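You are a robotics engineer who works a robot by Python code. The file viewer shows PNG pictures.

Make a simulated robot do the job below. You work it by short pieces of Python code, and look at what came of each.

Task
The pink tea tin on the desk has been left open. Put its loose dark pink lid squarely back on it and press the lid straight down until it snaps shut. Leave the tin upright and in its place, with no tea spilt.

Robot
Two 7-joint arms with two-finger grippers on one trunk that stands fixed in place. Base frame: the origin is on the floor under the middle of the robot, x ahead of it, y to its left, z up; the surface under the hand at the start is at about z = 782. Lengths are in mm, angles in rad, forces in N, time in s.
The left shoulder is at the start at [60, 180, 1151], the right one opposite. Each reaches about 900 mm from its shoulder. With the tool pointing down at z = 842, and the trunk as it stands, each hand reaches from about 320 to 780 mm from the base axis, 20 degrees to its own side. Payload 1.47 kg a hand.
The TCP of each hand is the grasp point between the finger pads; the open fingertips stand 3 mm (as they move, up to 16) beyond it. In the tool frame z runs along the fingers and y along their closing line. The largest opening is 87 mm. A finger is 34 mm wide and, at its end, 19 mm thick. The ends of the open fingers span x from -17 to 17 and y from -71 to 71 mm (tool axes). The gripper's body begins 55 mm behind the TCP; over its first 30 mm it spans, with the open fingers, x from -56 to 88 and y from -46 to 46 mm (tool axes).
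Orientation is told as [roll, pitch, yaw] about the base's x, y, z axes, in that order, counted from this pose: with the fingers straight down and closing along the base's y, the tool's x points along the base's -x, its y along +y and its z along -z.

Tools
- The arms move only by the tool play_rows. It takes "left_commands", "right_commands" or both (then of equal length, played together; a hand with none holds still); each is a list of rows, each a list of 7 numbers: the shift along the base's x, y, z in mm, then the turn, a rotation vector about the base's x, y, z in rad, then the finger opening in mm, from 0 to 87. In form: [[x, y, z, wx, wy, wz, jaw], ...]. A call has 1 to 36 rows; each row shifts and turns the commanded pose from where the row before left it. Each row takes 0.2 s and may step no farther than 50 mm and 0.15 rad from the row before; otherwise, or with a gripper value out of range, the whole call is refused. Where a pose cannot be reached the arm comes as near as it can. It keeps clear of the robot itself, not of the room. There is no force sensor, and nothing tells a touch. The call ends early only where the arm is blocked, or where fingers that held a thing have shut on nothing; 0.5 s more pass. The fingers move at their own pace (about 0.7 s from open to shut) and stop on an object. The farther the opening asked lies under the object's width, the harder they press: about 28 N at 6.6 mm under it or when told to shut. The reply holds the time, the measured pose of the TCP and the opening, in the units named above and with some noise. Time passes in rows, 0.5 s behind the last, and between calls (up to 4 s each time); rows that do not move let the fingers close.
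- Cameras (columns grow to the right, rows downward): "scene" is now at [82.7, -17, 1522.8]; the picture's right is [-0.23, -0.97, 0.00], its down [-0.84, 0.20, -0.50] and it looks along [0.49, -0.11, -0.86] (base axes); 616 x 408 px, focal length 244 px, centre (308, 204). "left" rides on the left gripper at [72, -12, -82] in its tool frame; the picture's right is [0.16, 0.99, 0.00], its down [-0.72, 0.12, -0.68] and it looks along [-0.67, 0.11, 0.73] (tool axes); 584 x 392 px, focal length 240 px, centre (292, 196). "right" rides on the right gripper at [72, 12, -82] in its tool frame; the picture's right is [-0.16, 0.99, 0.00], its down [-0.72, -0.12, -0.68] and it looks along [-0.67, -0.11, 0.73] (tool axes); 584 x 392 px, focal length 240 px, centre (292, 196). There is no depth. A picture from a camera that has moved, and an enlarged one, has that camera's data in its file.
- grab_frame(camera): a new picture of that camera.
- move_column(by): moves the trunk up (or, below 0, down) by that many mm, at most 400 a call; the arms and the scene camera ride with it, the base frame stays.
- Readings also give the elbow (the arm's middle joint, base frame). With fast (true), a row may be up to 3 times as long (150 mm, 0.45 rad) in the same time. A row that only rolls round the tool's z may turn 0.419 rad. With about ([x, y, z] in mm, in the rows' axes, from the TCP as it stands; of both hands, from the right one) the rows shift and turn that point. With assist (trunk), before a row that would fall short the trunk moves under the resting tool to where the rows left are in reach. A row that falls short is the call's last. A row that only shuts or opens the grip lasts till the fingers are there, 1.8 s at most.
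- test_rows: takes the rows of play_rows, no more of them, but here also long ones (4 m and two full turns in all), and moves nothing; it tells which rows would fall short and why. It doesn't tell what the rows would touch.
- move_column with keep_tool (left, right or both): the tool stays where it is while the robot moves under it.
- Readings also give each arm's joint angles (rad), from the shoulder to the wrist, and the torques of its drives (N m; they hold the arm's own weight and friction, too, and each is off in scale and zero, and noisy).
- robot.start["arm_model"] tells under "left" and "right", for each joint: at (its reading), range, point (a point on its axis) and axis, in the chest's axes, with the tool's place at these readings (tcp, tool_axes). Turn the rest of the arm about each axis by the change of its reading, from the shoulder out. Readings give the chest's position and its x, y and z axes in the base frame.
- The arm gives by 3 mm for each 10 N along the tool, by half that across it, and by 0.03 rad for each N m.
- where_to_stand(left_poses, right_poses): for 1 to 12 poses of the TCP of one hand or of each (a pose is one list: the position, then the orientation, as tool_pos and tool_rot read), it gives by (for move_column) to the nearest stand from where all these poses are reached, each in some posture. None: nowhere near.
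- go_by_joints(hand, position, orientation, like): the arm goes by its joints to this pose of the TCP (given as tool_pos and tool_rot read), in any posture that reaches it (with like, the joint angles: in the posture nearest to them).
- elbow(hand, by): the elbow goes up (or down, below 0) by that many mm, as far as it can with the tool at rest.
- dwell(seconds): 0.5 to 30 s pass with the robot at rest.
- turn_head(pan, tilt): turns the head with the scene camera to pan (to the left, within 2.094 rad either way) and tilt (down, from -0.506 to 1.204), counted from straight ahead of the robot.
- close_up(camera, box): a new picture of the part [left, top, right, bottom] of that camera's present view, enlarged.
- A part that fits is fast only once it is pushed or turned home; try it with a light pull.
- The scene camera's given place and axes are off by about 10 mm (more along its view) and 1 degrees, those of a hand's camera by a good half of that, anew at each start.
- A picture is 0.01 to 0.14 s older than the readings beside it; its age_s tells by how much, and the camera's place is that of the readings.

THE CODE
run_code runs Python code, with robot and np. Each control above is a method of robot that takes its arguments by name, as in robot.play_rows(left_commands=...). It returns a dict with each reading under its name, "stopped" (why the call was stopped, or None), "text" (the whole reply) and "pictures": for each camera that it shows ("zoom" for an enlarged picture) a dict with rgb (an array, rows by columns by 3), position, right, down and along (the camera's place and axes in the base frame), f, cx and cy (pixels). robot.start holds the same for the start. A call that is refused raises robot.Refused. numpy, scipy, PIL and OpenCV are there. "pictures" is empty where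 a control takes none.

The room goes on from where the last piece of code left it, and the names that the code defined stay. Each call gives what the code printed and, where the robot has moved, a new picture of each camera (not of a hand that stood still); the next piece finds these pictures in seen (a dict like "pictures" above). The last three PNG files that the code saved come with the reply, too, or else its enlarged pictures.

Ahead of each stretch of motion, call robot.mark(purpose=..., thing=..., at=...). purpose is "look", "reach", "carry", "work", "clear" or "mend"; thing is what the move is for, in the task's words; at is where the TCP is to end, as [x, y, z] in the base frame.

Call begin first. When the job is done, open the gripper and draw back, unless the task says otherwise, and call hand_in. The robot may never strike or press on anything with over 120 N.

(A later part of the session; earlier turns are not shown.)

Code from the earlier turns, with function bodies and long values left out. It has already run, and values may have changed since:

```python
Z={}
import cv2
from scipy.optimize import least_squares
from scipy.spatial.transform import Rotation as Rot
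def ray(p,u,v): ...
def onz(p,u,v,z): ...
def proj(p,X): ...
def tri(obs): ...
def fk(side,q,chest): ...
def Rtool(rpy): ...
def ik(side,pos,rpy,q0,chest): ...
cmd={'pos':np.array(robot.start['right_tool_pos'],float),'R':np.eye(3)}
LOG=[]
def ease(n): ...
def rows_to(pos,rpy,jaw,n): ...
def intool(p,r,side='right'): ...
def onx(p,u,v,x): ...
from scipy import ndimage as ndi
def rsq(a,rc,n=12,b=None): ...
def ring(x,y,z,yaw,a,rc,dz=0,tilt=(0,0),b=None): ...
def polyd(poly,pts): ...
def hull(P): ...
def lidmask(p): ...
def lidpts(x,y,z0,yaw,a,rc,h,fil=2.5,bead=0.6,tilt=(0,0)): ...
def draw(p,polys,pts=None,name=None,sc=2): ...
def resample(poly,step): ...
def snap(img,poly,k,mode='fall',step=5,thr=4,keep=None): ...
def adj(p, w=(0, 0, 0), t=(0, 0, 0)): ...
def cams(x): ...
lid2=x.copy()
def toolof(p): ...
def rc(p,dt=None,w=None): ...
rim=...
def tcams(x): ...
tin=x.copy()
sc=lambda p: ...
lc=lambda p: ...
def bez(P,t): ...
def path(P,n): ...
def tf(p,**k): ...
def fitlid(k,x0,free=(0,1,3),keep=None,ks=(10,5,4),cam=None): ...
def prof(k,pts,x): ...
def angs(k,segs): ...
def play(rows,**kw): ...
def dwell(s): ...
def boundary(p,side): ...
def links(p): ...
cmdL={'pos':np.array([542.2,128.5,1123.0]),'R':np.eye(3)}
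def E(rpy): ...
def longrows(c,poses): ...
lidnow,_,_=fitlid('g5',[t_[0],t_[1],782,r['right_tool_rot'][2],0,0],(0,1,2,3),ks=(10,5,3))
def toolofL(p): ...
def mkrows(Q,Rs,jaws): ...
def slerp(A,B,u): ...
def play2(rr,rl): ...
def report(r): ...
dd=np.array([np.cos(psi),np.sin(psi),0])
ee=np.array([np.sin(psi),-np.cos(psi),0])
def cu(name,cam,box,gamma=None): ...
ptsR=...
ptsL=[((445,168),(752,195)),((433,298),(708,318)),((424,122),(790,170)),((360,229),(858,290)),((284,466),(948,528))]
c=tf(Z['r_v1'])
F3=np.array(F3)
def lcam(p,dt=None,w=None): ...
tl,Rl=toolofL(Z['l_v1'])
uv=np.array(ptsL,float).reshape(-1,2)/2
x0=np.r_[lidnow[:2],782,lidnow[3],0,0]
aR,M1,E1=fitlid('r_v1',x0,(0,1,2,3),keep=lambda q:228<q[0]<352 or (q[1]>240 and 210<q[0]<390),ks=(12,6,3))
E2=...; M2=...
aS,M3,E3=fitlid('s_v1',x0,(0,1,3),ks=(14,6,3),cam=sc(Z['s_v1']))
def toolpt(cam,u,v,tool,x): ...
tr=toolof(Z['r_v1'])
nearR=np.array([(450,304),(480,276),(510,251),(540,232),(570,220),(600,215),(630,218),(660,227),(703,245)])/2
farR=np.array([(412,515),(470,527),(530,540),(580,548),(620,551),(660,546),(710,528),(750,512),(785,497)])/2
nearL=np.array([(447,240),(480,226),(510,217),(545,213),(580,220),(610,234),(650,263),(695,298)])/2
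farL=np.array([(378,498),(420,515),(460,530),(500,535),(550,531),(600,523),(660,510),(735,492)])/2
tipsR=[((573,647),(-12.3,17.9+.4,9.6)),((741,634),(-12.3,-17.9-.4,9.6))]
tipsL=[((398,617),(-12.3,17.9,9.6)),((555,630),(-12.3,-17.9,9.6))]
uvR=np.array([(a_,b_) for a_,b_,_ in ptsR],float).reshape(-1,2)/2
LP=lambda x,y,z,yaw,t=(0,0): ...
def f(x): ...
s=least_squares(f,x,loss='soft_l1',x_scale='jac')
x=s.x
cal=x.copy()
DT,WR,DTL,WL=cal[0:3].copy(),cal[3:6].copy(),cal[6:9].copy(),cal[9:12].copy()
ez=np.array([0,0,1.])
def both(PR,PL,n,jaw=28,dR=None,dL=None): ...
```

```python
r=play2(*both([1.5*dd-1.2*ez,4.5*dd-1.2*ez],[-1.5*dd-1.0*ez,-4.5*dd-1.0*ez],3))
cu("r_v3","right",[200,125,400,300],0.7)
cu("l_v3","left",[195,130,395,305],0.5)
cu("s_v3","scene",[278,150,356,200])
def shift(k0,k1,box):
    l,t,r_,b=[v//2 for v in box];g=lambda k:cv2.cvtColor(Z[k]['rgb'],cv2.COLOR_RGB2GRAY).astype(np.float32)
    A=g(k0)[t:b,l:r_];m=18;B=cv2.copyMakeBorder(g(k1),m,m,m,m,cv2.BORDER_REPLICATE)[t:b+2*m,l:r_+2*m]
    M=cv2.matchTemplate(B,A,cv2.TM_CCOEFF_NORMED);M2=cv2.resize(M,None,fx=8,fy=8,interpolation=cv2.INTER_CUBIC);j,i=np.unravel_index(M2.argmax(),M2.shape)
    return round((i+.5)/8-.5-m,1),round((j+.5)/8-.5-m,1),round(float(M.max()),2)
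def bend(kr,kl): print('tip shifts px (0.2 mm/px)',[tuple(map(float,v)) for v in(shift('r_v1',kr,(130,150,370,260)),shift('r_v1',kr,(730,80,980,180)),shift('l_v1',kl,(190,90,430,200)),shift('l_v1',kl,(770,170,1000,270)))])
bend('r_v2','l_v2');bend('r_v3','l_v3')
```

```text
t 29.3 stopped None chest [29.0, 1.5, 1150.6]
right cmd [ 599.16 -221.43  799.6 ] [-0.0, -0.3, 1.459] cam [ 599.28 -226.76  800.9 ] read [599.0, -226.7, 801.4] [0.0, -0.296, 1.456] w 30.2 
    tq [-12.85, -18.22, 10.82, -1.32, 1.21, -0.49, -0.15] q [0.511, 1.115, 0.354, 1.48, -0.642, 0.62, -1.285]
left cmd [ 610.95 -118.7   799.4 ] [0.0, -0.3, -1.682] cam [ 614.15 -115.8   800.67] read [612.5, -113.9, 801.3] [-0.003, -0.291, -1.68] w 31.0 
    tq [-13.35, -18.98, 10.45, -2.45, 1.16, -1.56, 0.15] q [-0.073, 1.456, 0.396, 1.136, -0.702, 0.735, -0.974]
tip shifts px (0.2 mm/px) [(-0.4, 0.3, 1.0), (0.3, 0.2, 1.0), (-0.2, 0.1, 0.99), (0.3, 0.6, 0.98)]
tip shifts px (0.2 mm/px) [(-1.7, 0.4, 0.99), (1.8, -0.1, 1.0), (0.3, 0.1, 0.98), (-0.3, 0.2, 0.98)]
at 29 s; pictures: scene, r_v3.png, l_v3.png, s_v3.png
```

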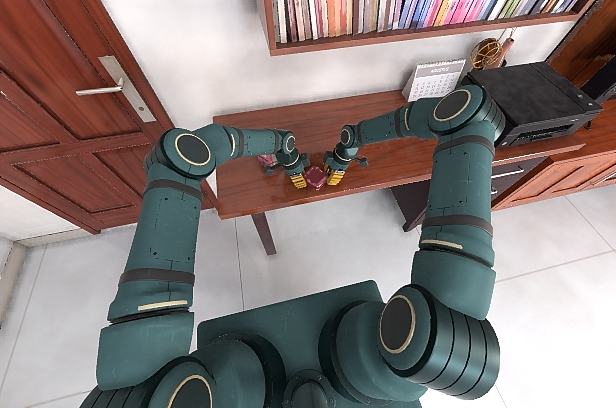

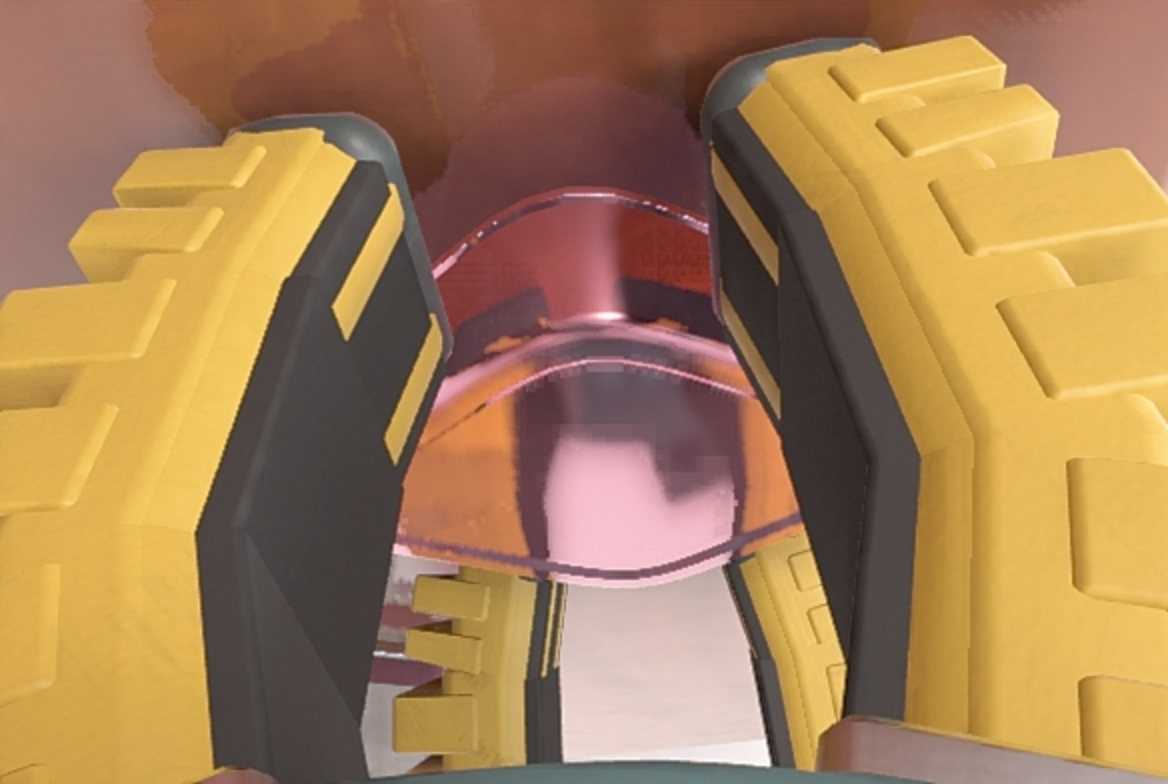

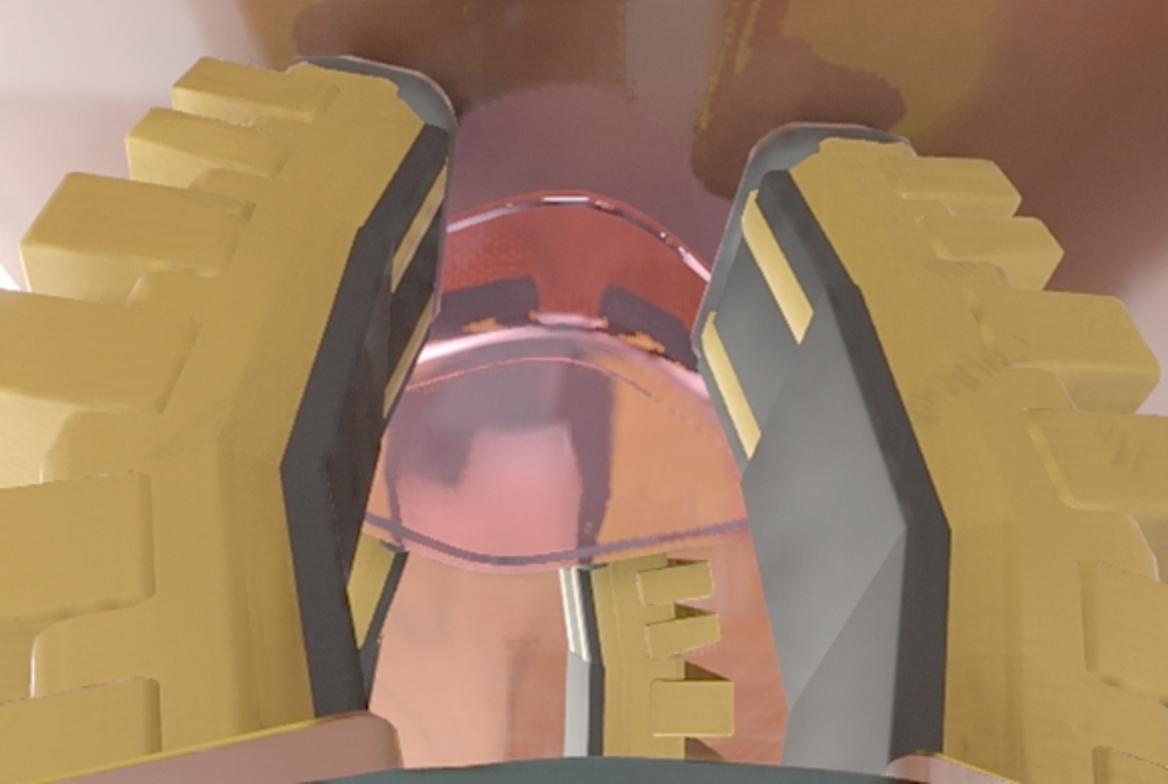

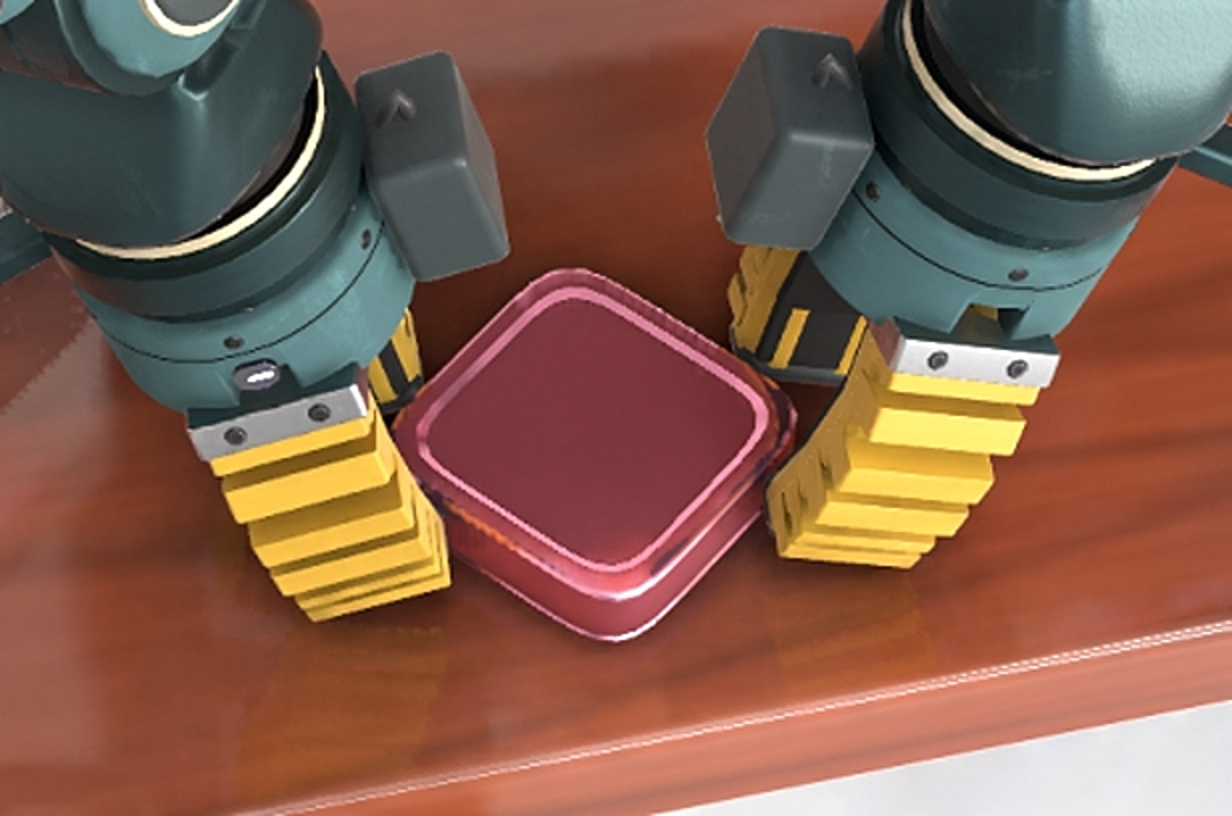

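```python
def Jv(side,r):
    p,R,pts,axs=fk(side,r[side+'_joint angles'],np.array(r['chest position']));p=p+R@[-10,0,12]
    return np.array([np.cross(a,p-o) for a,o in zip(axs,pts)]),axs
def force(side,r,r0):
    J,_=Jv(side,r);dt=np.array(r[side+'_joint torques'])-np.array(r0[side+'_joint torques']);w=1/np.array([.7,.7,.4,.4,.1,.1,.1])
    F,res,_,_=np.linalg.lstsq(J*w[:,None]/1000,dt*w,rcond=None);return F,res
rfree=LOG[-3][1]
for rr_ in (LOG[-2][1],LOG[-1][1]):
    for s_ in('right','left'):
        F,res=force(s_,rr_,rfree);print(rr_['t'],s_,'force by the hand: along',(F@dd).round(1),'side',(F@ee).round(1),'up',F[2].round(1),res)
for k in('s_v1','s_v2','s_v3'): fitlid(k,aS,(0,1,3),ks=(5,3),cam=sc(Z[k]),keep=lambda q:235<q[0]<360)
```

```text
28.5 right force by the hand: along 2.1 side -0.2 up -1.7 [1.83]
28.5 left force by the hand: along -0.6 side 1.1 up 0.2 [2.33]
29.3 right force by the hand: along 10.2 side -0.4 up -3.2 [5.18]
29.3 left force by the hand: along -10.0 side 1.9 up -2.5 [12.14]
s_v1 [605.491, -170.414, 782.0, 0.681, 0.0, 0.0] 0.68
s_v2 [606.19, -170.631, 782.0, 0.676, 0.0, 0.0] 0.54
s_v3 [606.263, -170.18, 782.0, 0.67, 0.0, 0.0] 0.68
at 29 s; pictures: none, as the robot has not moved
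```

```python
robot.mark(purpose="carry",thing="dark pink lid",at=[721,-79,905])
r=play2(*both([20*ez],[20*ez],4))
cu("r_v4","right",[200,125,400,300],0.7)
cu("l_v4","left",[195,130,395,305],0.5)
cu("s_v4","scene",[278,150,356,200])
bend('r_v4','l_v4')
def forces(r,r0):
    for s_ in('right','left'):
        F,res=force(s_,r,r0);print(s_,'force by the hand: along',(F@dd).round(1),'side',(F@ee).round(1),'up',F[2].round(1),res)
forces(r,rfree)
print('lid shift in hand px',shift('r_v3','r_v4',(470,170,690,400)),shift('l_v3','l_v4',(470,170,690,400)))
```

```text
t 30.5 stopped None chest [29.3, 1.4, 1150.5]
right cmd [ 599.16 -221.43  819.6 ] [-0.0, -0.3, 1.459] cam [ 600.72 -226.94  819.23] read [599.5, -226.7, 819.1] [0.002, -0.296, 1.458] w 31.1 
    tq [-12.06, -20.15, 11.56, -1.72, 1.35, -0.44, -0.15] q [0.508, 1.077, 0.363, 1.503, -0.632, 0.641, -1.278]
left cmd [ 610.95 -118.7   819.4 ] [0.0, -0.3, -1.682] cam [ 613.35 -116.05  820.42] read [613.0, -115.4, 821.1] [-0.003, -0.291, -1.678] w 30.4 
    tq [-12.34, -20.55, 10.41, -1.99, 1.25, -1.32, 0.06] q [-0.08, 1.415, 0.4, 1.166, -0.693, 0.749, -0.962]
tip shifts px (0.2 mm/px) [(-2.9, 0.6, 0.99), (3.1, -0.3, 0.99), (-0.4, 0.2, 0.99), (-0.3, -0.4, 0.98)]
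right force by the hand: along 9.4 side -1.0 up 0.7 [3.67]
left force by the hand: along -8.5 side 0.4 up -0.1 [3.22]
lid shift in hand px (np.float64(0.4), np.float64(-2.3), 0.93) (np.float64(0.6), np.float64(-1.2), 0.94)
at 30 s; pictures: scene, right, left, r_v4.png, l_v4.png, s_v4.png
```

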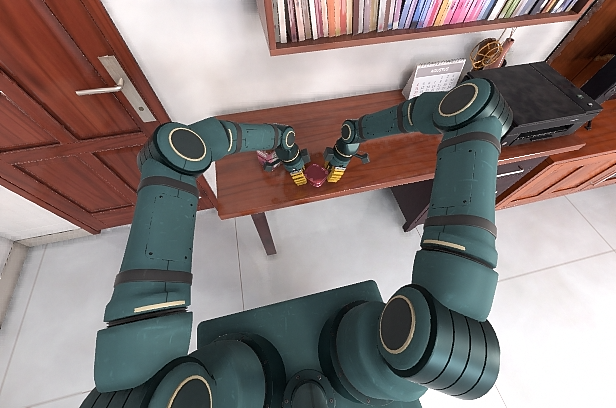

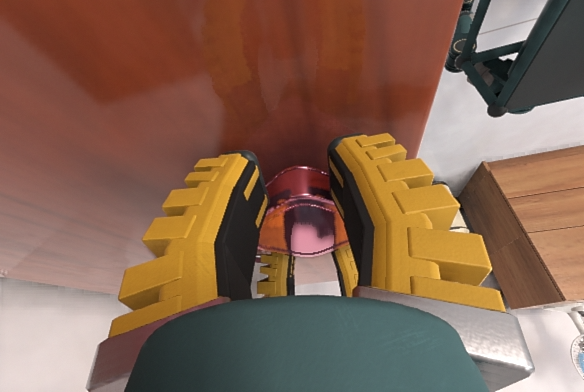

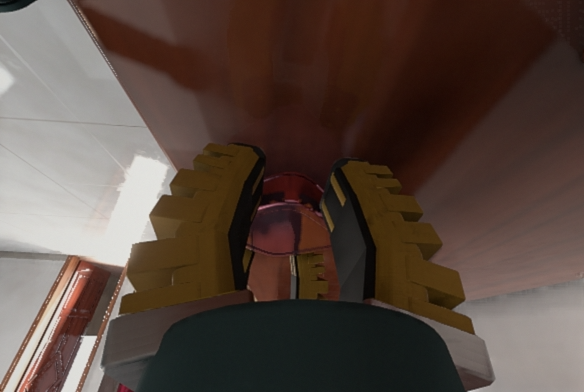

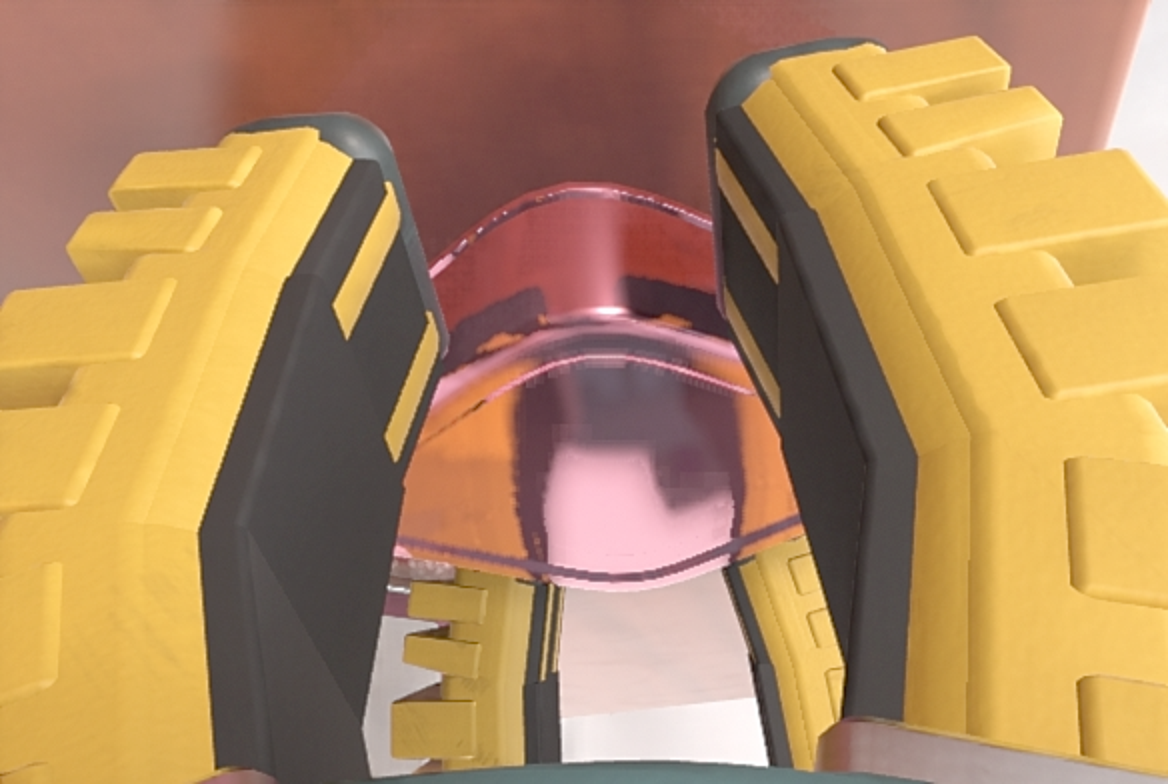

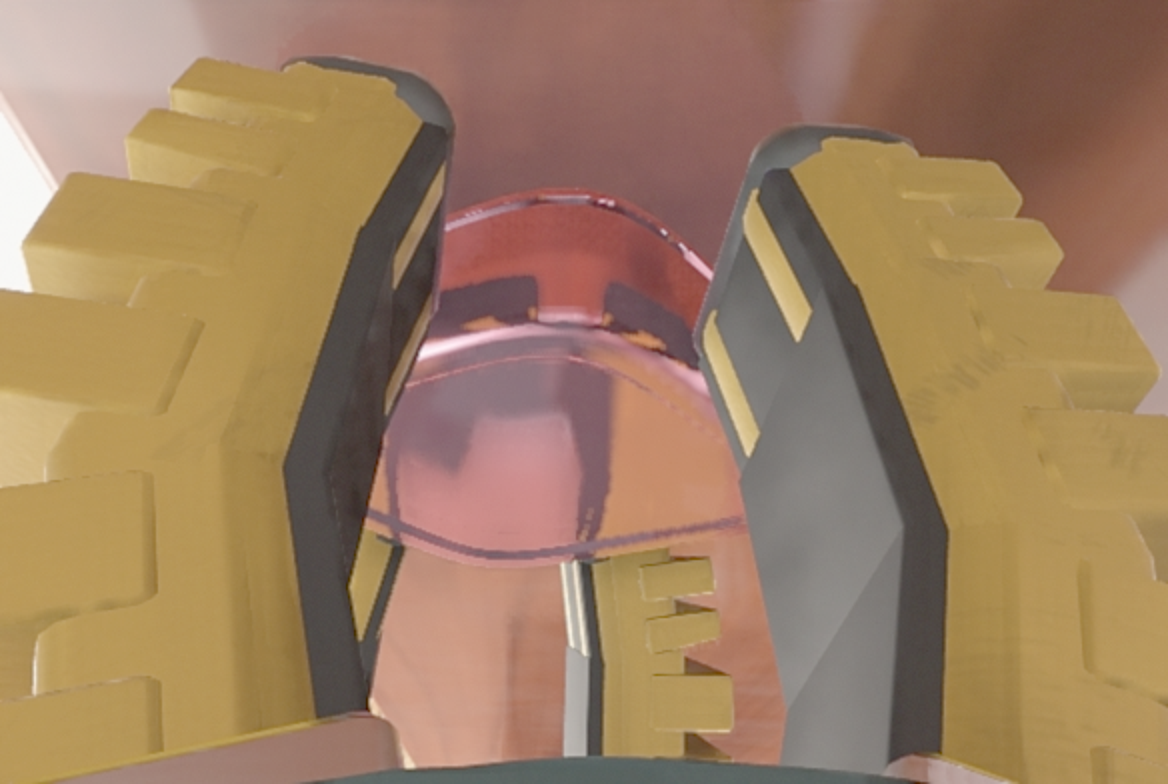

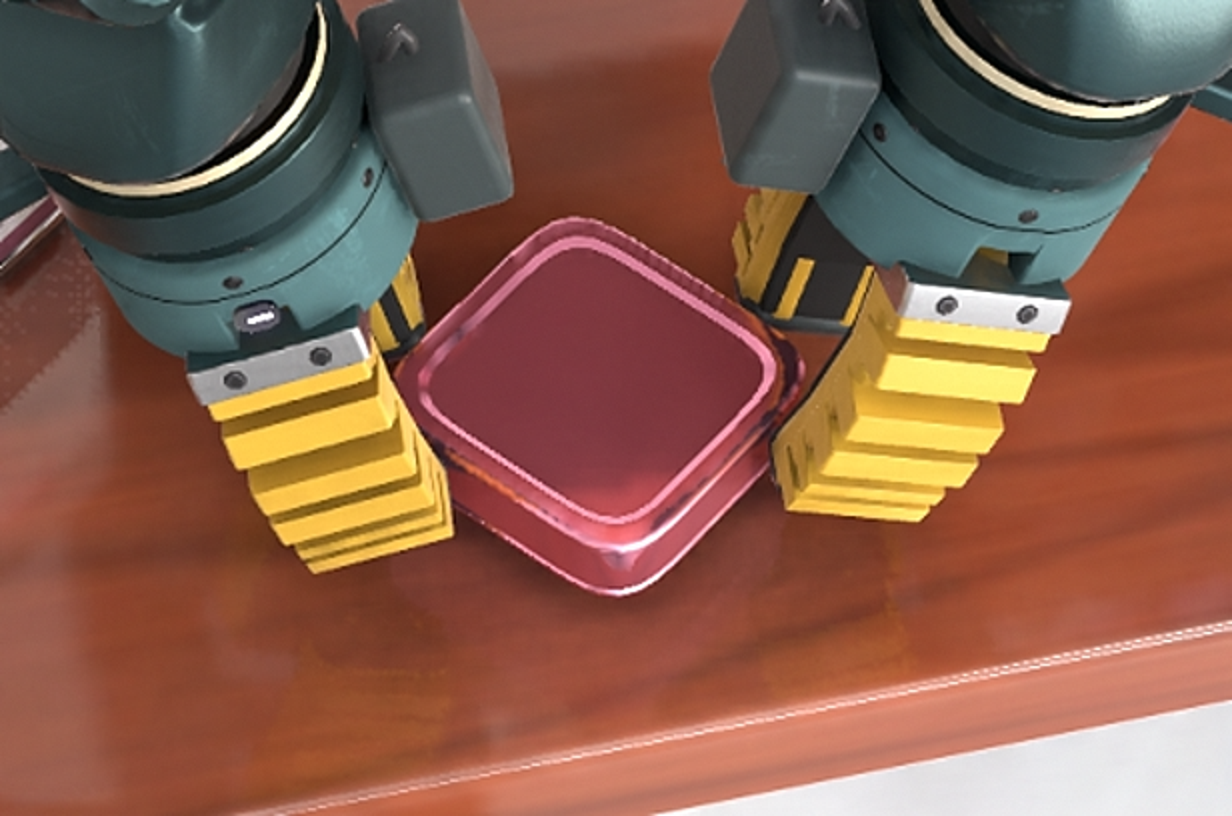

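```python
P=[np.array(p,float) for p in([0,0,110],[0,20,135],[90,115,128],[121.1,146.6,108])]
rr,rl=both(P,P,18)
print(np.cumsum(np.array(rr)[:,:3],0)+[606.3,-170.4,800.3])
t=robot.test_rows(right_commands=rr,left_commands=rl);print(t['text'])
if t['text']=='every row is in reach':
    r=play2(rr,rl);r_h=r
    cu("r_v5","right",[190,70,410,280],0.7)
    cu("l_v5","left",[185,70,405,280],0.5)
    cu("s_v5","scene",[232,112,302,176])
    print('lid shift in hand')
    cu("r_v5b","right",[200,125,400,300],0.7);cu("l_v5b","left",[195,130,395,305],0.5);bend('r_v5b','l_v5b')
    print(shift('r_v4','r_v5b',(470,170,690,400)),shift('l_v4','l_v5b',(470,170,690,400)))
    import os
    os.remove('r_v5b.png');os.remove('l_v5b.png')
```

```text
[[ 606.3  -170.4   802.79]
 [ 606.3  -170.34  809.87]
 [ 606.34 -170.08  820.97]
 [ 606.54 -169.31  835.5 ]
 [ 607.22 -167.47  852.81]
 [ 609.15 -163.48  872.  ]
 [ 613.87 -155.56  891.28]
 [ 622.95 -142.45  907.09]
 [ 635.68 -125.85  916.84]
 [ 650.05 -108.34  921.56]
 [ 664.75  -91.26  923.05]
 [ 678.99  -75.25  922.49]
 [ 692.23  -60.76  920.62]
 [ 703.97  -48.18  917.92]
 [ 713.76  -37.87  914.81]
 [ 721.16  -30.19  911.73]
 [ 725.8   -25.43  909.28]
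 [ 727.4   -23.8   908.3 ]]
every row is in reach
t 34.3 stopped None chest [29.4, 1.4, 1150.7]
right cmd [720.26 -74.83 927.6 ] [-0.0, -0.3, 1.459] cam [720.27 -79.59 925.51] read [720.5, -79.5, 926.9] [0.003, -0.297, 1.458] w 31.1 
    tq [-13.67, -23.85, 9.74, -4.64, 1.58, -0.75, -0.18] q [0.138, 1.232, 0.422, 0.948, -0.536, 1.026, -1.169]
left cmd [732.05  27.9  927.4 ] [0.0, -0.3, -1.682] cam [733.41  30.45 928.73] read [732.8, 31.8, 928.5] [-0.002, -0.294, -1.677] w 30.4 
    tq [-13.72, -22.44, 7.22, -2.6, 1.7, -0.57, 0.07] q [0.045, 1.396, 0.518, 0.653, -0.604, 1.227, -1.368]
lid shift in hand
tip shifts px (0.2 mm/px) [(-3.6, 0.6, 0.97), (3.6, -0.4, 0.97), (-0.7, -0.3, 0.95), (0.7, 0.6, 0.96)]
(np.float64(0.3), np.float64(-1.2), 0.79) (np.float64(0.8), np.float64(-0.7), 0.55)
at 34 s; pictures: scene, right, left, r_v5.png, l_v5.png, s_v5.png
```

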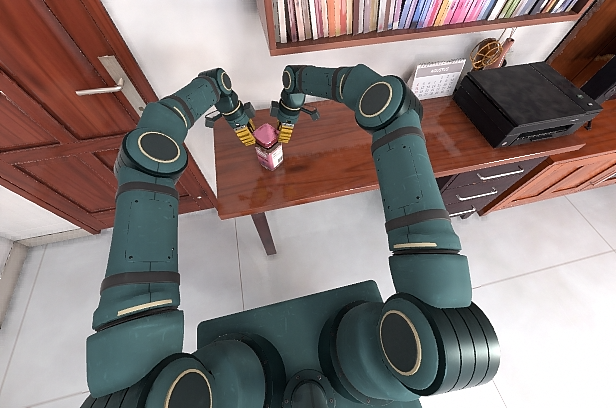

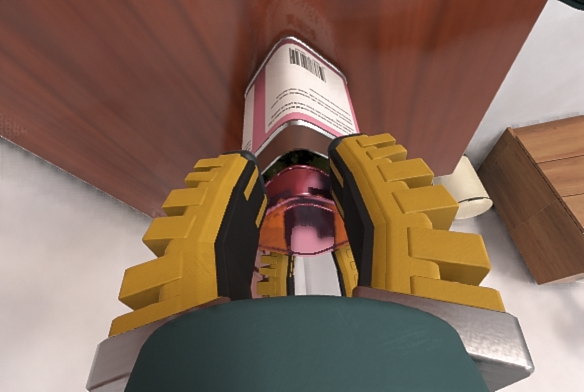

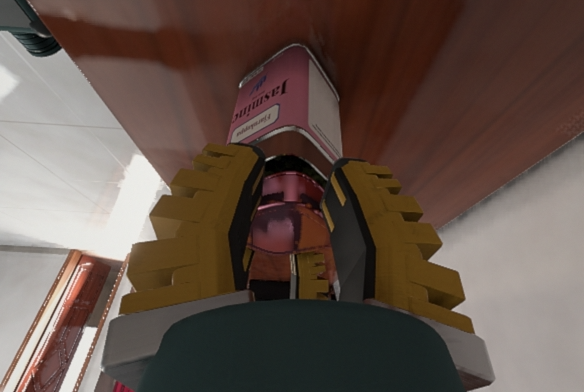

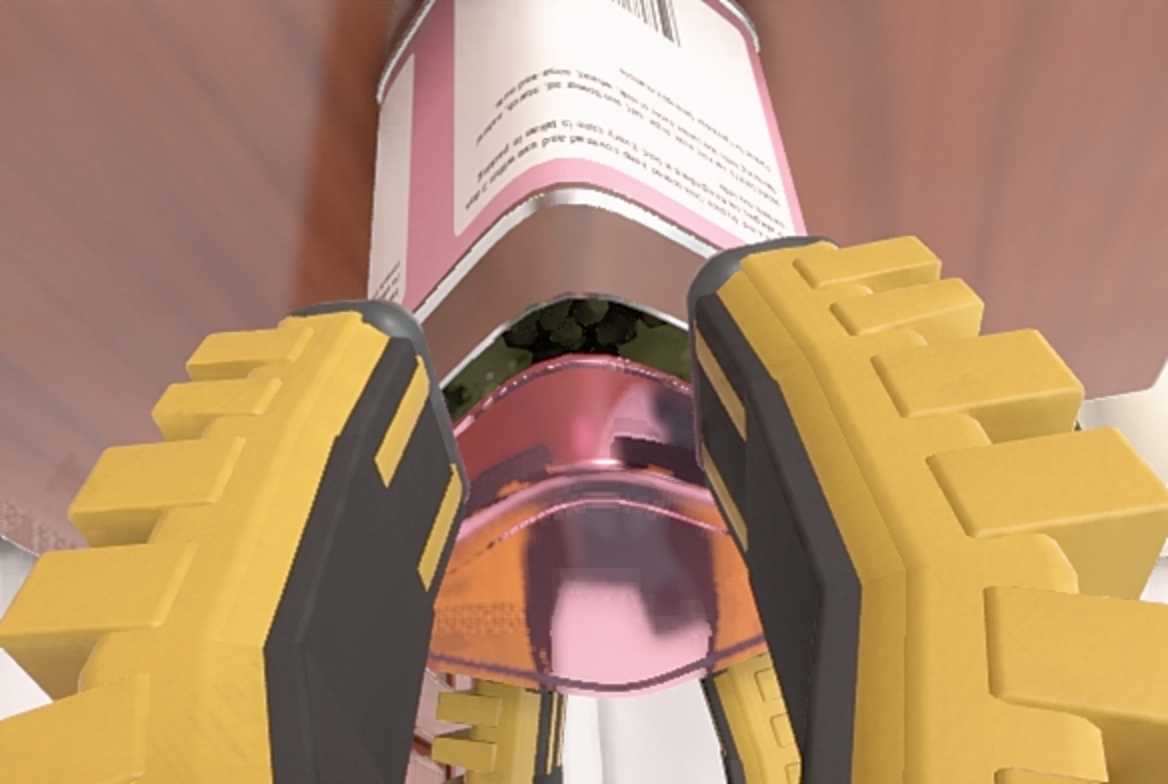

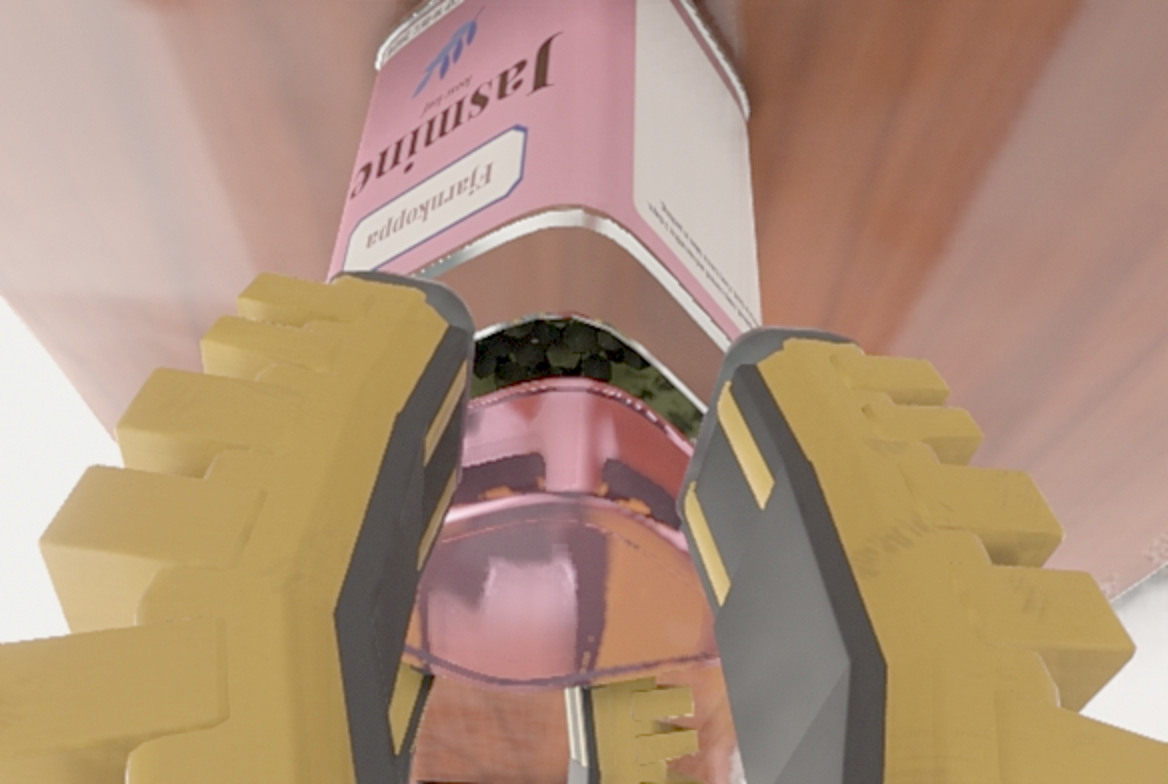

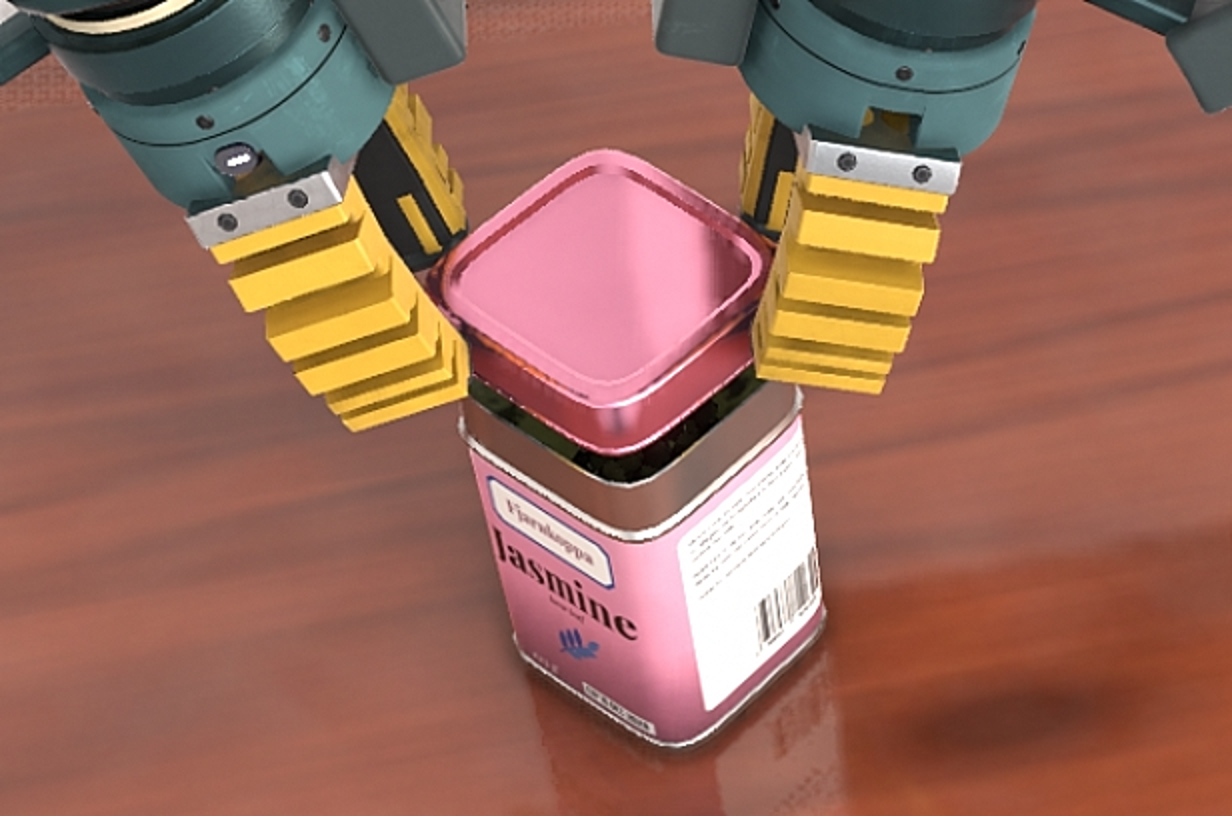

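```python
def refine(p,pts,ch,sign,k=3,step=3):
    # pts: a picked polyline (in the doubled picture); snaps to the strongest edge across it; sign: +1 brighter downward
    P=np.array(pts,float)/2;s=np.r_[0,np.cumsum(np.linalg.norm(np.diff(P,axis=0),axis=1))];t=np.arange(0,s[-1],step)
    Q=np.c_[np.interp(t,s,P[:,0]),np.interp(t,s,P[:,1])];T=np.gradient(ndi.uniform_filter1d(Q,3,axis=0,mode='nearest'),axis=0);T/=np.linalg.norm(T,axis=1)[:,None];N=np.c_[-T[:,1],T[:,0]]
    img=cv2.GaussianBlur((p['rgb'].astype(np.float32)@np.array(ch,np.float32)),(0,0),0.7);ts=np.arange(-k,k+.01,0.1);out=[]
    for q,n,tt in zip(Q,N,T):
        pr=np.mean([ndi.map_coordinates(img,[q[1]+o*tt[1]+ts*n[1]-.5,q[0]+o*tt[0]+ts*n[0]-.5],order=1,mode='nearest') for o in(-1.5,-.75,0,.75,1.5)],0)
        g=ndi.gaussian_filter1d(np.gradient(pr),5,mode='nearest');g=abs(g) if sign==0 else sign*g;i=g.argmax()
        if 0<i<len(ts)-1: out.append(q+ts[i]*n)
    return np.array(out)
RED=(1,0,0);RG=(1,-1,0);BL=(0,0,1)
O={}
O['r_v5']=dict(rim=refine(Z['r_v5'],[(447,383),(470,358),(500,333),(530,311),(555,301),(585,297),(615,301),(650,313),(683,328)],RED,-1),
 lid=np.vstack([refine(Z['r_v5'],[(460,420),(490,393),(520,372),(550,358),(585,353),(620,357),(655,369),(686,383)],RED,1),refine(Z['r_v5'],[(470,678),(500,683),(560,693),(600,696),(650,689),(700,675),(750,656)],(1,-2,1),-1)]))
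O['l_v5']=dict(rim=refine(Z['l_v5'],[(478,341),(505,327),(535,319),(565,318),(595,326),(625,345),(660,375),(700,411)],RED,-1),
 lid=np.vstack([refine(Z['l_v5'],[(474,398),(510,385),(545,377),(580,376),(610,385),(640,401),(688,441)],RED,1),refine(Z['l_v5'],[(410,661),(450,678),(490,686),(530,688),(570,686),(640,678),(712,666)],(1,-2,1),-1)]))
O['s_v5']=dict(rim=refine(Z['s_v5'],[(474,398),(520,427),(570,460),(600,478),(625,482),(650,475),(700,433),(760,382)],RED,1),
 lid=np.vstack([refine(Z['s_v5'],[(476,378),(520,406),(570,440),(595,454),(620,457),(645,449),(700,405),(748,366)],RED,-1),refine(Z['s_v5'],[(475,228),(520,194),(565,161),(590,149),(615,148),(640,159),(690,188),(735,215)],BL,1)]))
for k in O: draw(Z[k],[],np.vstack(list(O[k].values())),None)
cu("r_b5","right",[225,25,375,150],0.7);cu("l_b5","left",[215,30,365,160],0.5);cu("s_b5","scene",[245,126,293,174])
```

```text
at 34 s; pictures: r_b5.png, l_b5.png, s_b5.png
```

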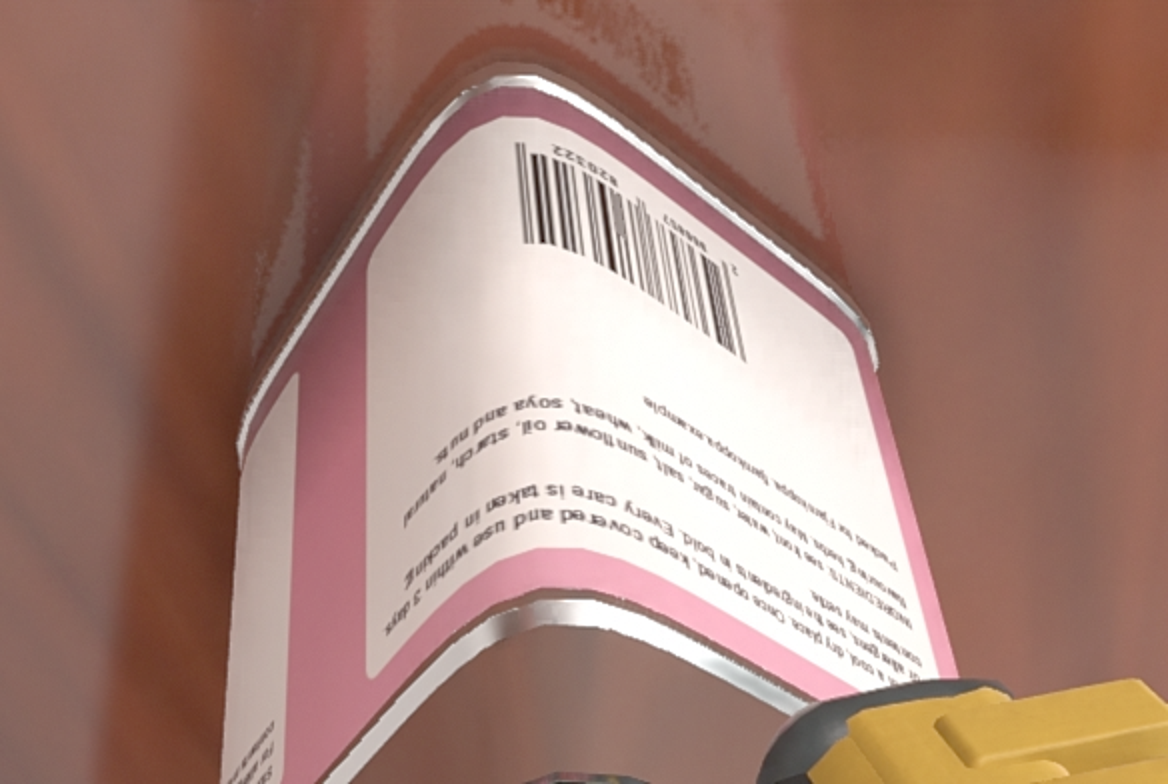

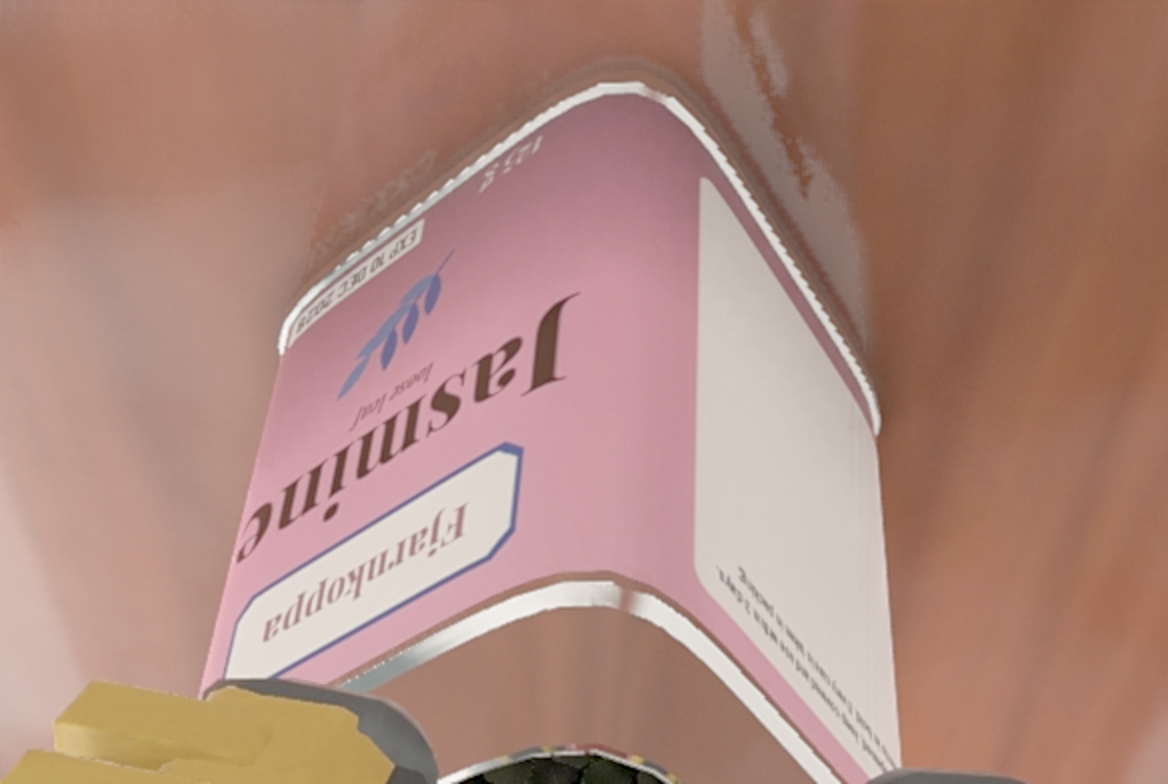

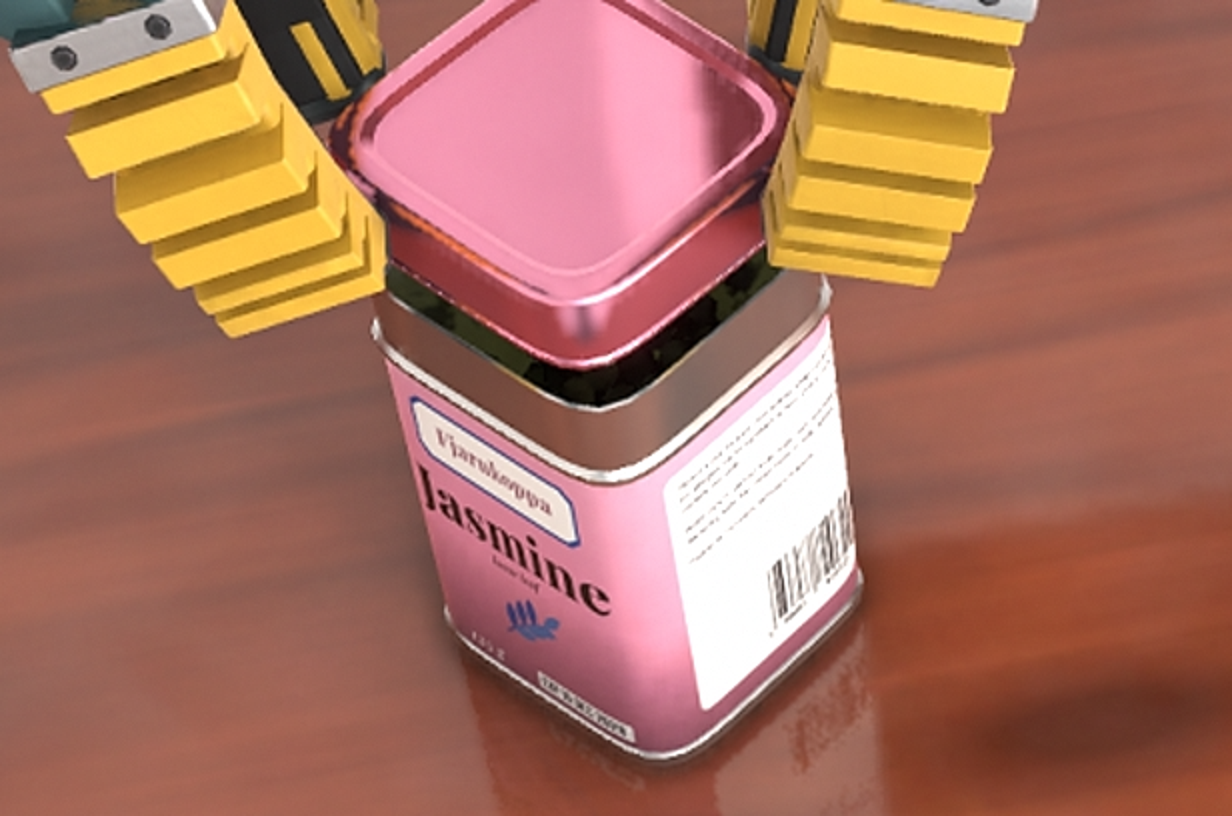

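```python
GR=(0,1,0)
O['r_b5']=dict(base=refine(Z['r_b5'],[(240,425),(262,385),(310,308),(360,230),(410,153),(455,100),(490,79),(520,74),(550,83),(620,124),(700,180),(790,247),(850,300),(873,340)],GR,1),
  neck=np.vstack([refine(Z['r_b5'],[(355,777),(400,728),(450,676),(485,650)],GR,-1),refine(Z['r_b5'],[(550,623),(585,627),(630,643),(680,669),(740,700),(780,720)],GR,-1)]))
O['l_b5']=dict(base=refine(Z['l_b5'],[(280,330),(298,300),(360,248),(430,195),(500,143),(560,102),(600,84),(635,81),(670,97),(710,137),(760,211),(810,293),(860,375),(879,415)],GR,1),
  neck=np.vstack([refine(Z['l_b5'],[(400,675),(450,650),(500,626),(550,609),(600,606)],GR,-1),refine(Z['l_b5'],[(650,620),(690,648),(740,703),(805,775)],GR,-1)]))
O['s_b5']=dict(base=refine(Z['s_b5'],[(444,622),(470,650),(530,692),(590,735),(630,756),(660,759),(695,748),(760,696),(830,635),(860,600)],GR,-1),
  neck=refine(Z['s_b5'],[(390,346),(450,388),(520,436),(570,463),(605,470),(640,463),(700,418),(760,367),(815,318)],GR,1))
def camfor(k,j):
    b={'r':rc,'l':lcam,'s':sc}[k[0]](Z[k]);return adj(b,j[3:],j[:3])
def model(kind,T,L):
    # T: x,y,ztop,yaw,a_rim,r_rim,a_base,z_base,neck depth,a_neck
    if kind=='rim': return ring(*T[:6])
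    if kind=='ridge': return ring(*T[:4],T[4]+0.35,T[5]+0.35)
    if kind=='base': return ring(T[0],T[1],T[7],T[3],T[6],T[5]+T[6]-T[4])
    if kind=='neck': return ring(T[0],T[1],T[2]-T[8],T[3],T[9],T[5]+T[9]-T[4])
    return lidpts(*L[:4],lid2[4]+L[6],lid2[5]+L[7],lid2[6]+L[8],fil=L[9],bead=0.72,tilt=L[4:6])
def curve(k,kind,j,T,L):
    P=proj(camfor(k,j),model(kind,T,L));return hull(P) if kind=='lid' else P
O['s_tin2']=dict(ridge=rim['s_tin2'])
def joint(keys,x0,fixT=False):
    def f(x):
        T,L=x[:10],x[10:20];J={'r':x[20:26],'l':x[26:32],'s':x[32:38]};o=[]
        for k in keys:
            for kind,pts in O[k].items(): o.append(polyd(curve(k,kind,J[k[0]],T,L),pts)*0.8)
        sg=np.r_[1,1,1,.004,.004,.004];o+=[J['r']/sg,J['l']/sg,J['s']/sg/[4,4,4,1,1,1],L[6:9]/[.2,.4,.7],[(L[9]-1.5)/1,(T[7]-784)/1,(T[9]-T[4]-.6)/.4]]
        if fixT: o.append((x[[2,4,5,6,7,8,9,16,17,18,19]]-x0[[2,4,5,6,7,8,9,16,17,18,19]])/0.1)
        return np.concatenate(o)
    s=least_squares(f,x0,loss='soft_l1',x_scale='jac',f_scale=0.6);x=s.x;Cv=np.linalg.inv(s.jac.T@s.jac)
    T,L=x[:10],x[10:20];nrm=Rot.from_euler('xyz',[L[4],L[5],L[3]]).apply([0,0,1])
    print('tin',T.round(3).tolist());print('lid',L.round(3).tolist());print('jit',x[20:].round(3).tolist(),'res',np.abs(s.fun).mean().round(2))
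    A=np.zeros((6,len(x)));A[range(6),range(10,16)]=1;A[range(4),range(4)]=-1
    print('lid-tin x y z yaw tilt',(A@x).round(3).tolist(),'sd',np.sqrt(np.diag(A@Cv@A.T)).round(3).tolist(),'normal along d,e',(nrm@dd).round(4),(nrm@ee).round(4))
    return x
X5=joint(['r_v5','l_v5','s_v5','r_b5','l_b5','s_b5','s_tin2'],np.r_[tin[:4],36.1,13,38.1,784,17,36.8,727.4,-23.8,907.5,.672,0,0,0,0,0,1,np.zeros(18)])
def show(keys,x):
    J={'r':x[20:26],'l':x[26:32],'s':x[32:38]}
    for k in keys: draw(Z[k],[curve(k,kind,J[k[0]],x[:10],x[10:20]) for kind in('rim','lid','neck')],np.vstack(list(O[k].values())),'j_'+k+'.png')
show(['r_v5','l_v5','s_v5'],X5)
```

```text
tin [725.588, -24.565, 894.66, 0.677, 36.001, 13.663, 37.068, 784.367, 18.185, 36.418]
lid [726.52, -24.212, 906.541, 0.659, 0.013, -0.008, -0.037, 0.005, -0.1, -0.879]
jit [-0.058, -0.513, 0.534, -0.003, 0.003, -0.003, 0.162, 0.444, -1.892, -0.004, -0.005, -0.001, -2.077, 0.54, -6.174, 0.006, 0.0, 0.0] res 0.36
lid-tin x y z yaw tilt [0.932, 0.353, 11.881, -0.018, 0.013, -0.008] sd [0.123, 0.172, 0.282, 0.004, 0.003, 0.003] normal along d,e -0.0151 0.0036
at 34 s; pictures: j_r_v5.png, j_l_v5.png, j_s_v5.png
```

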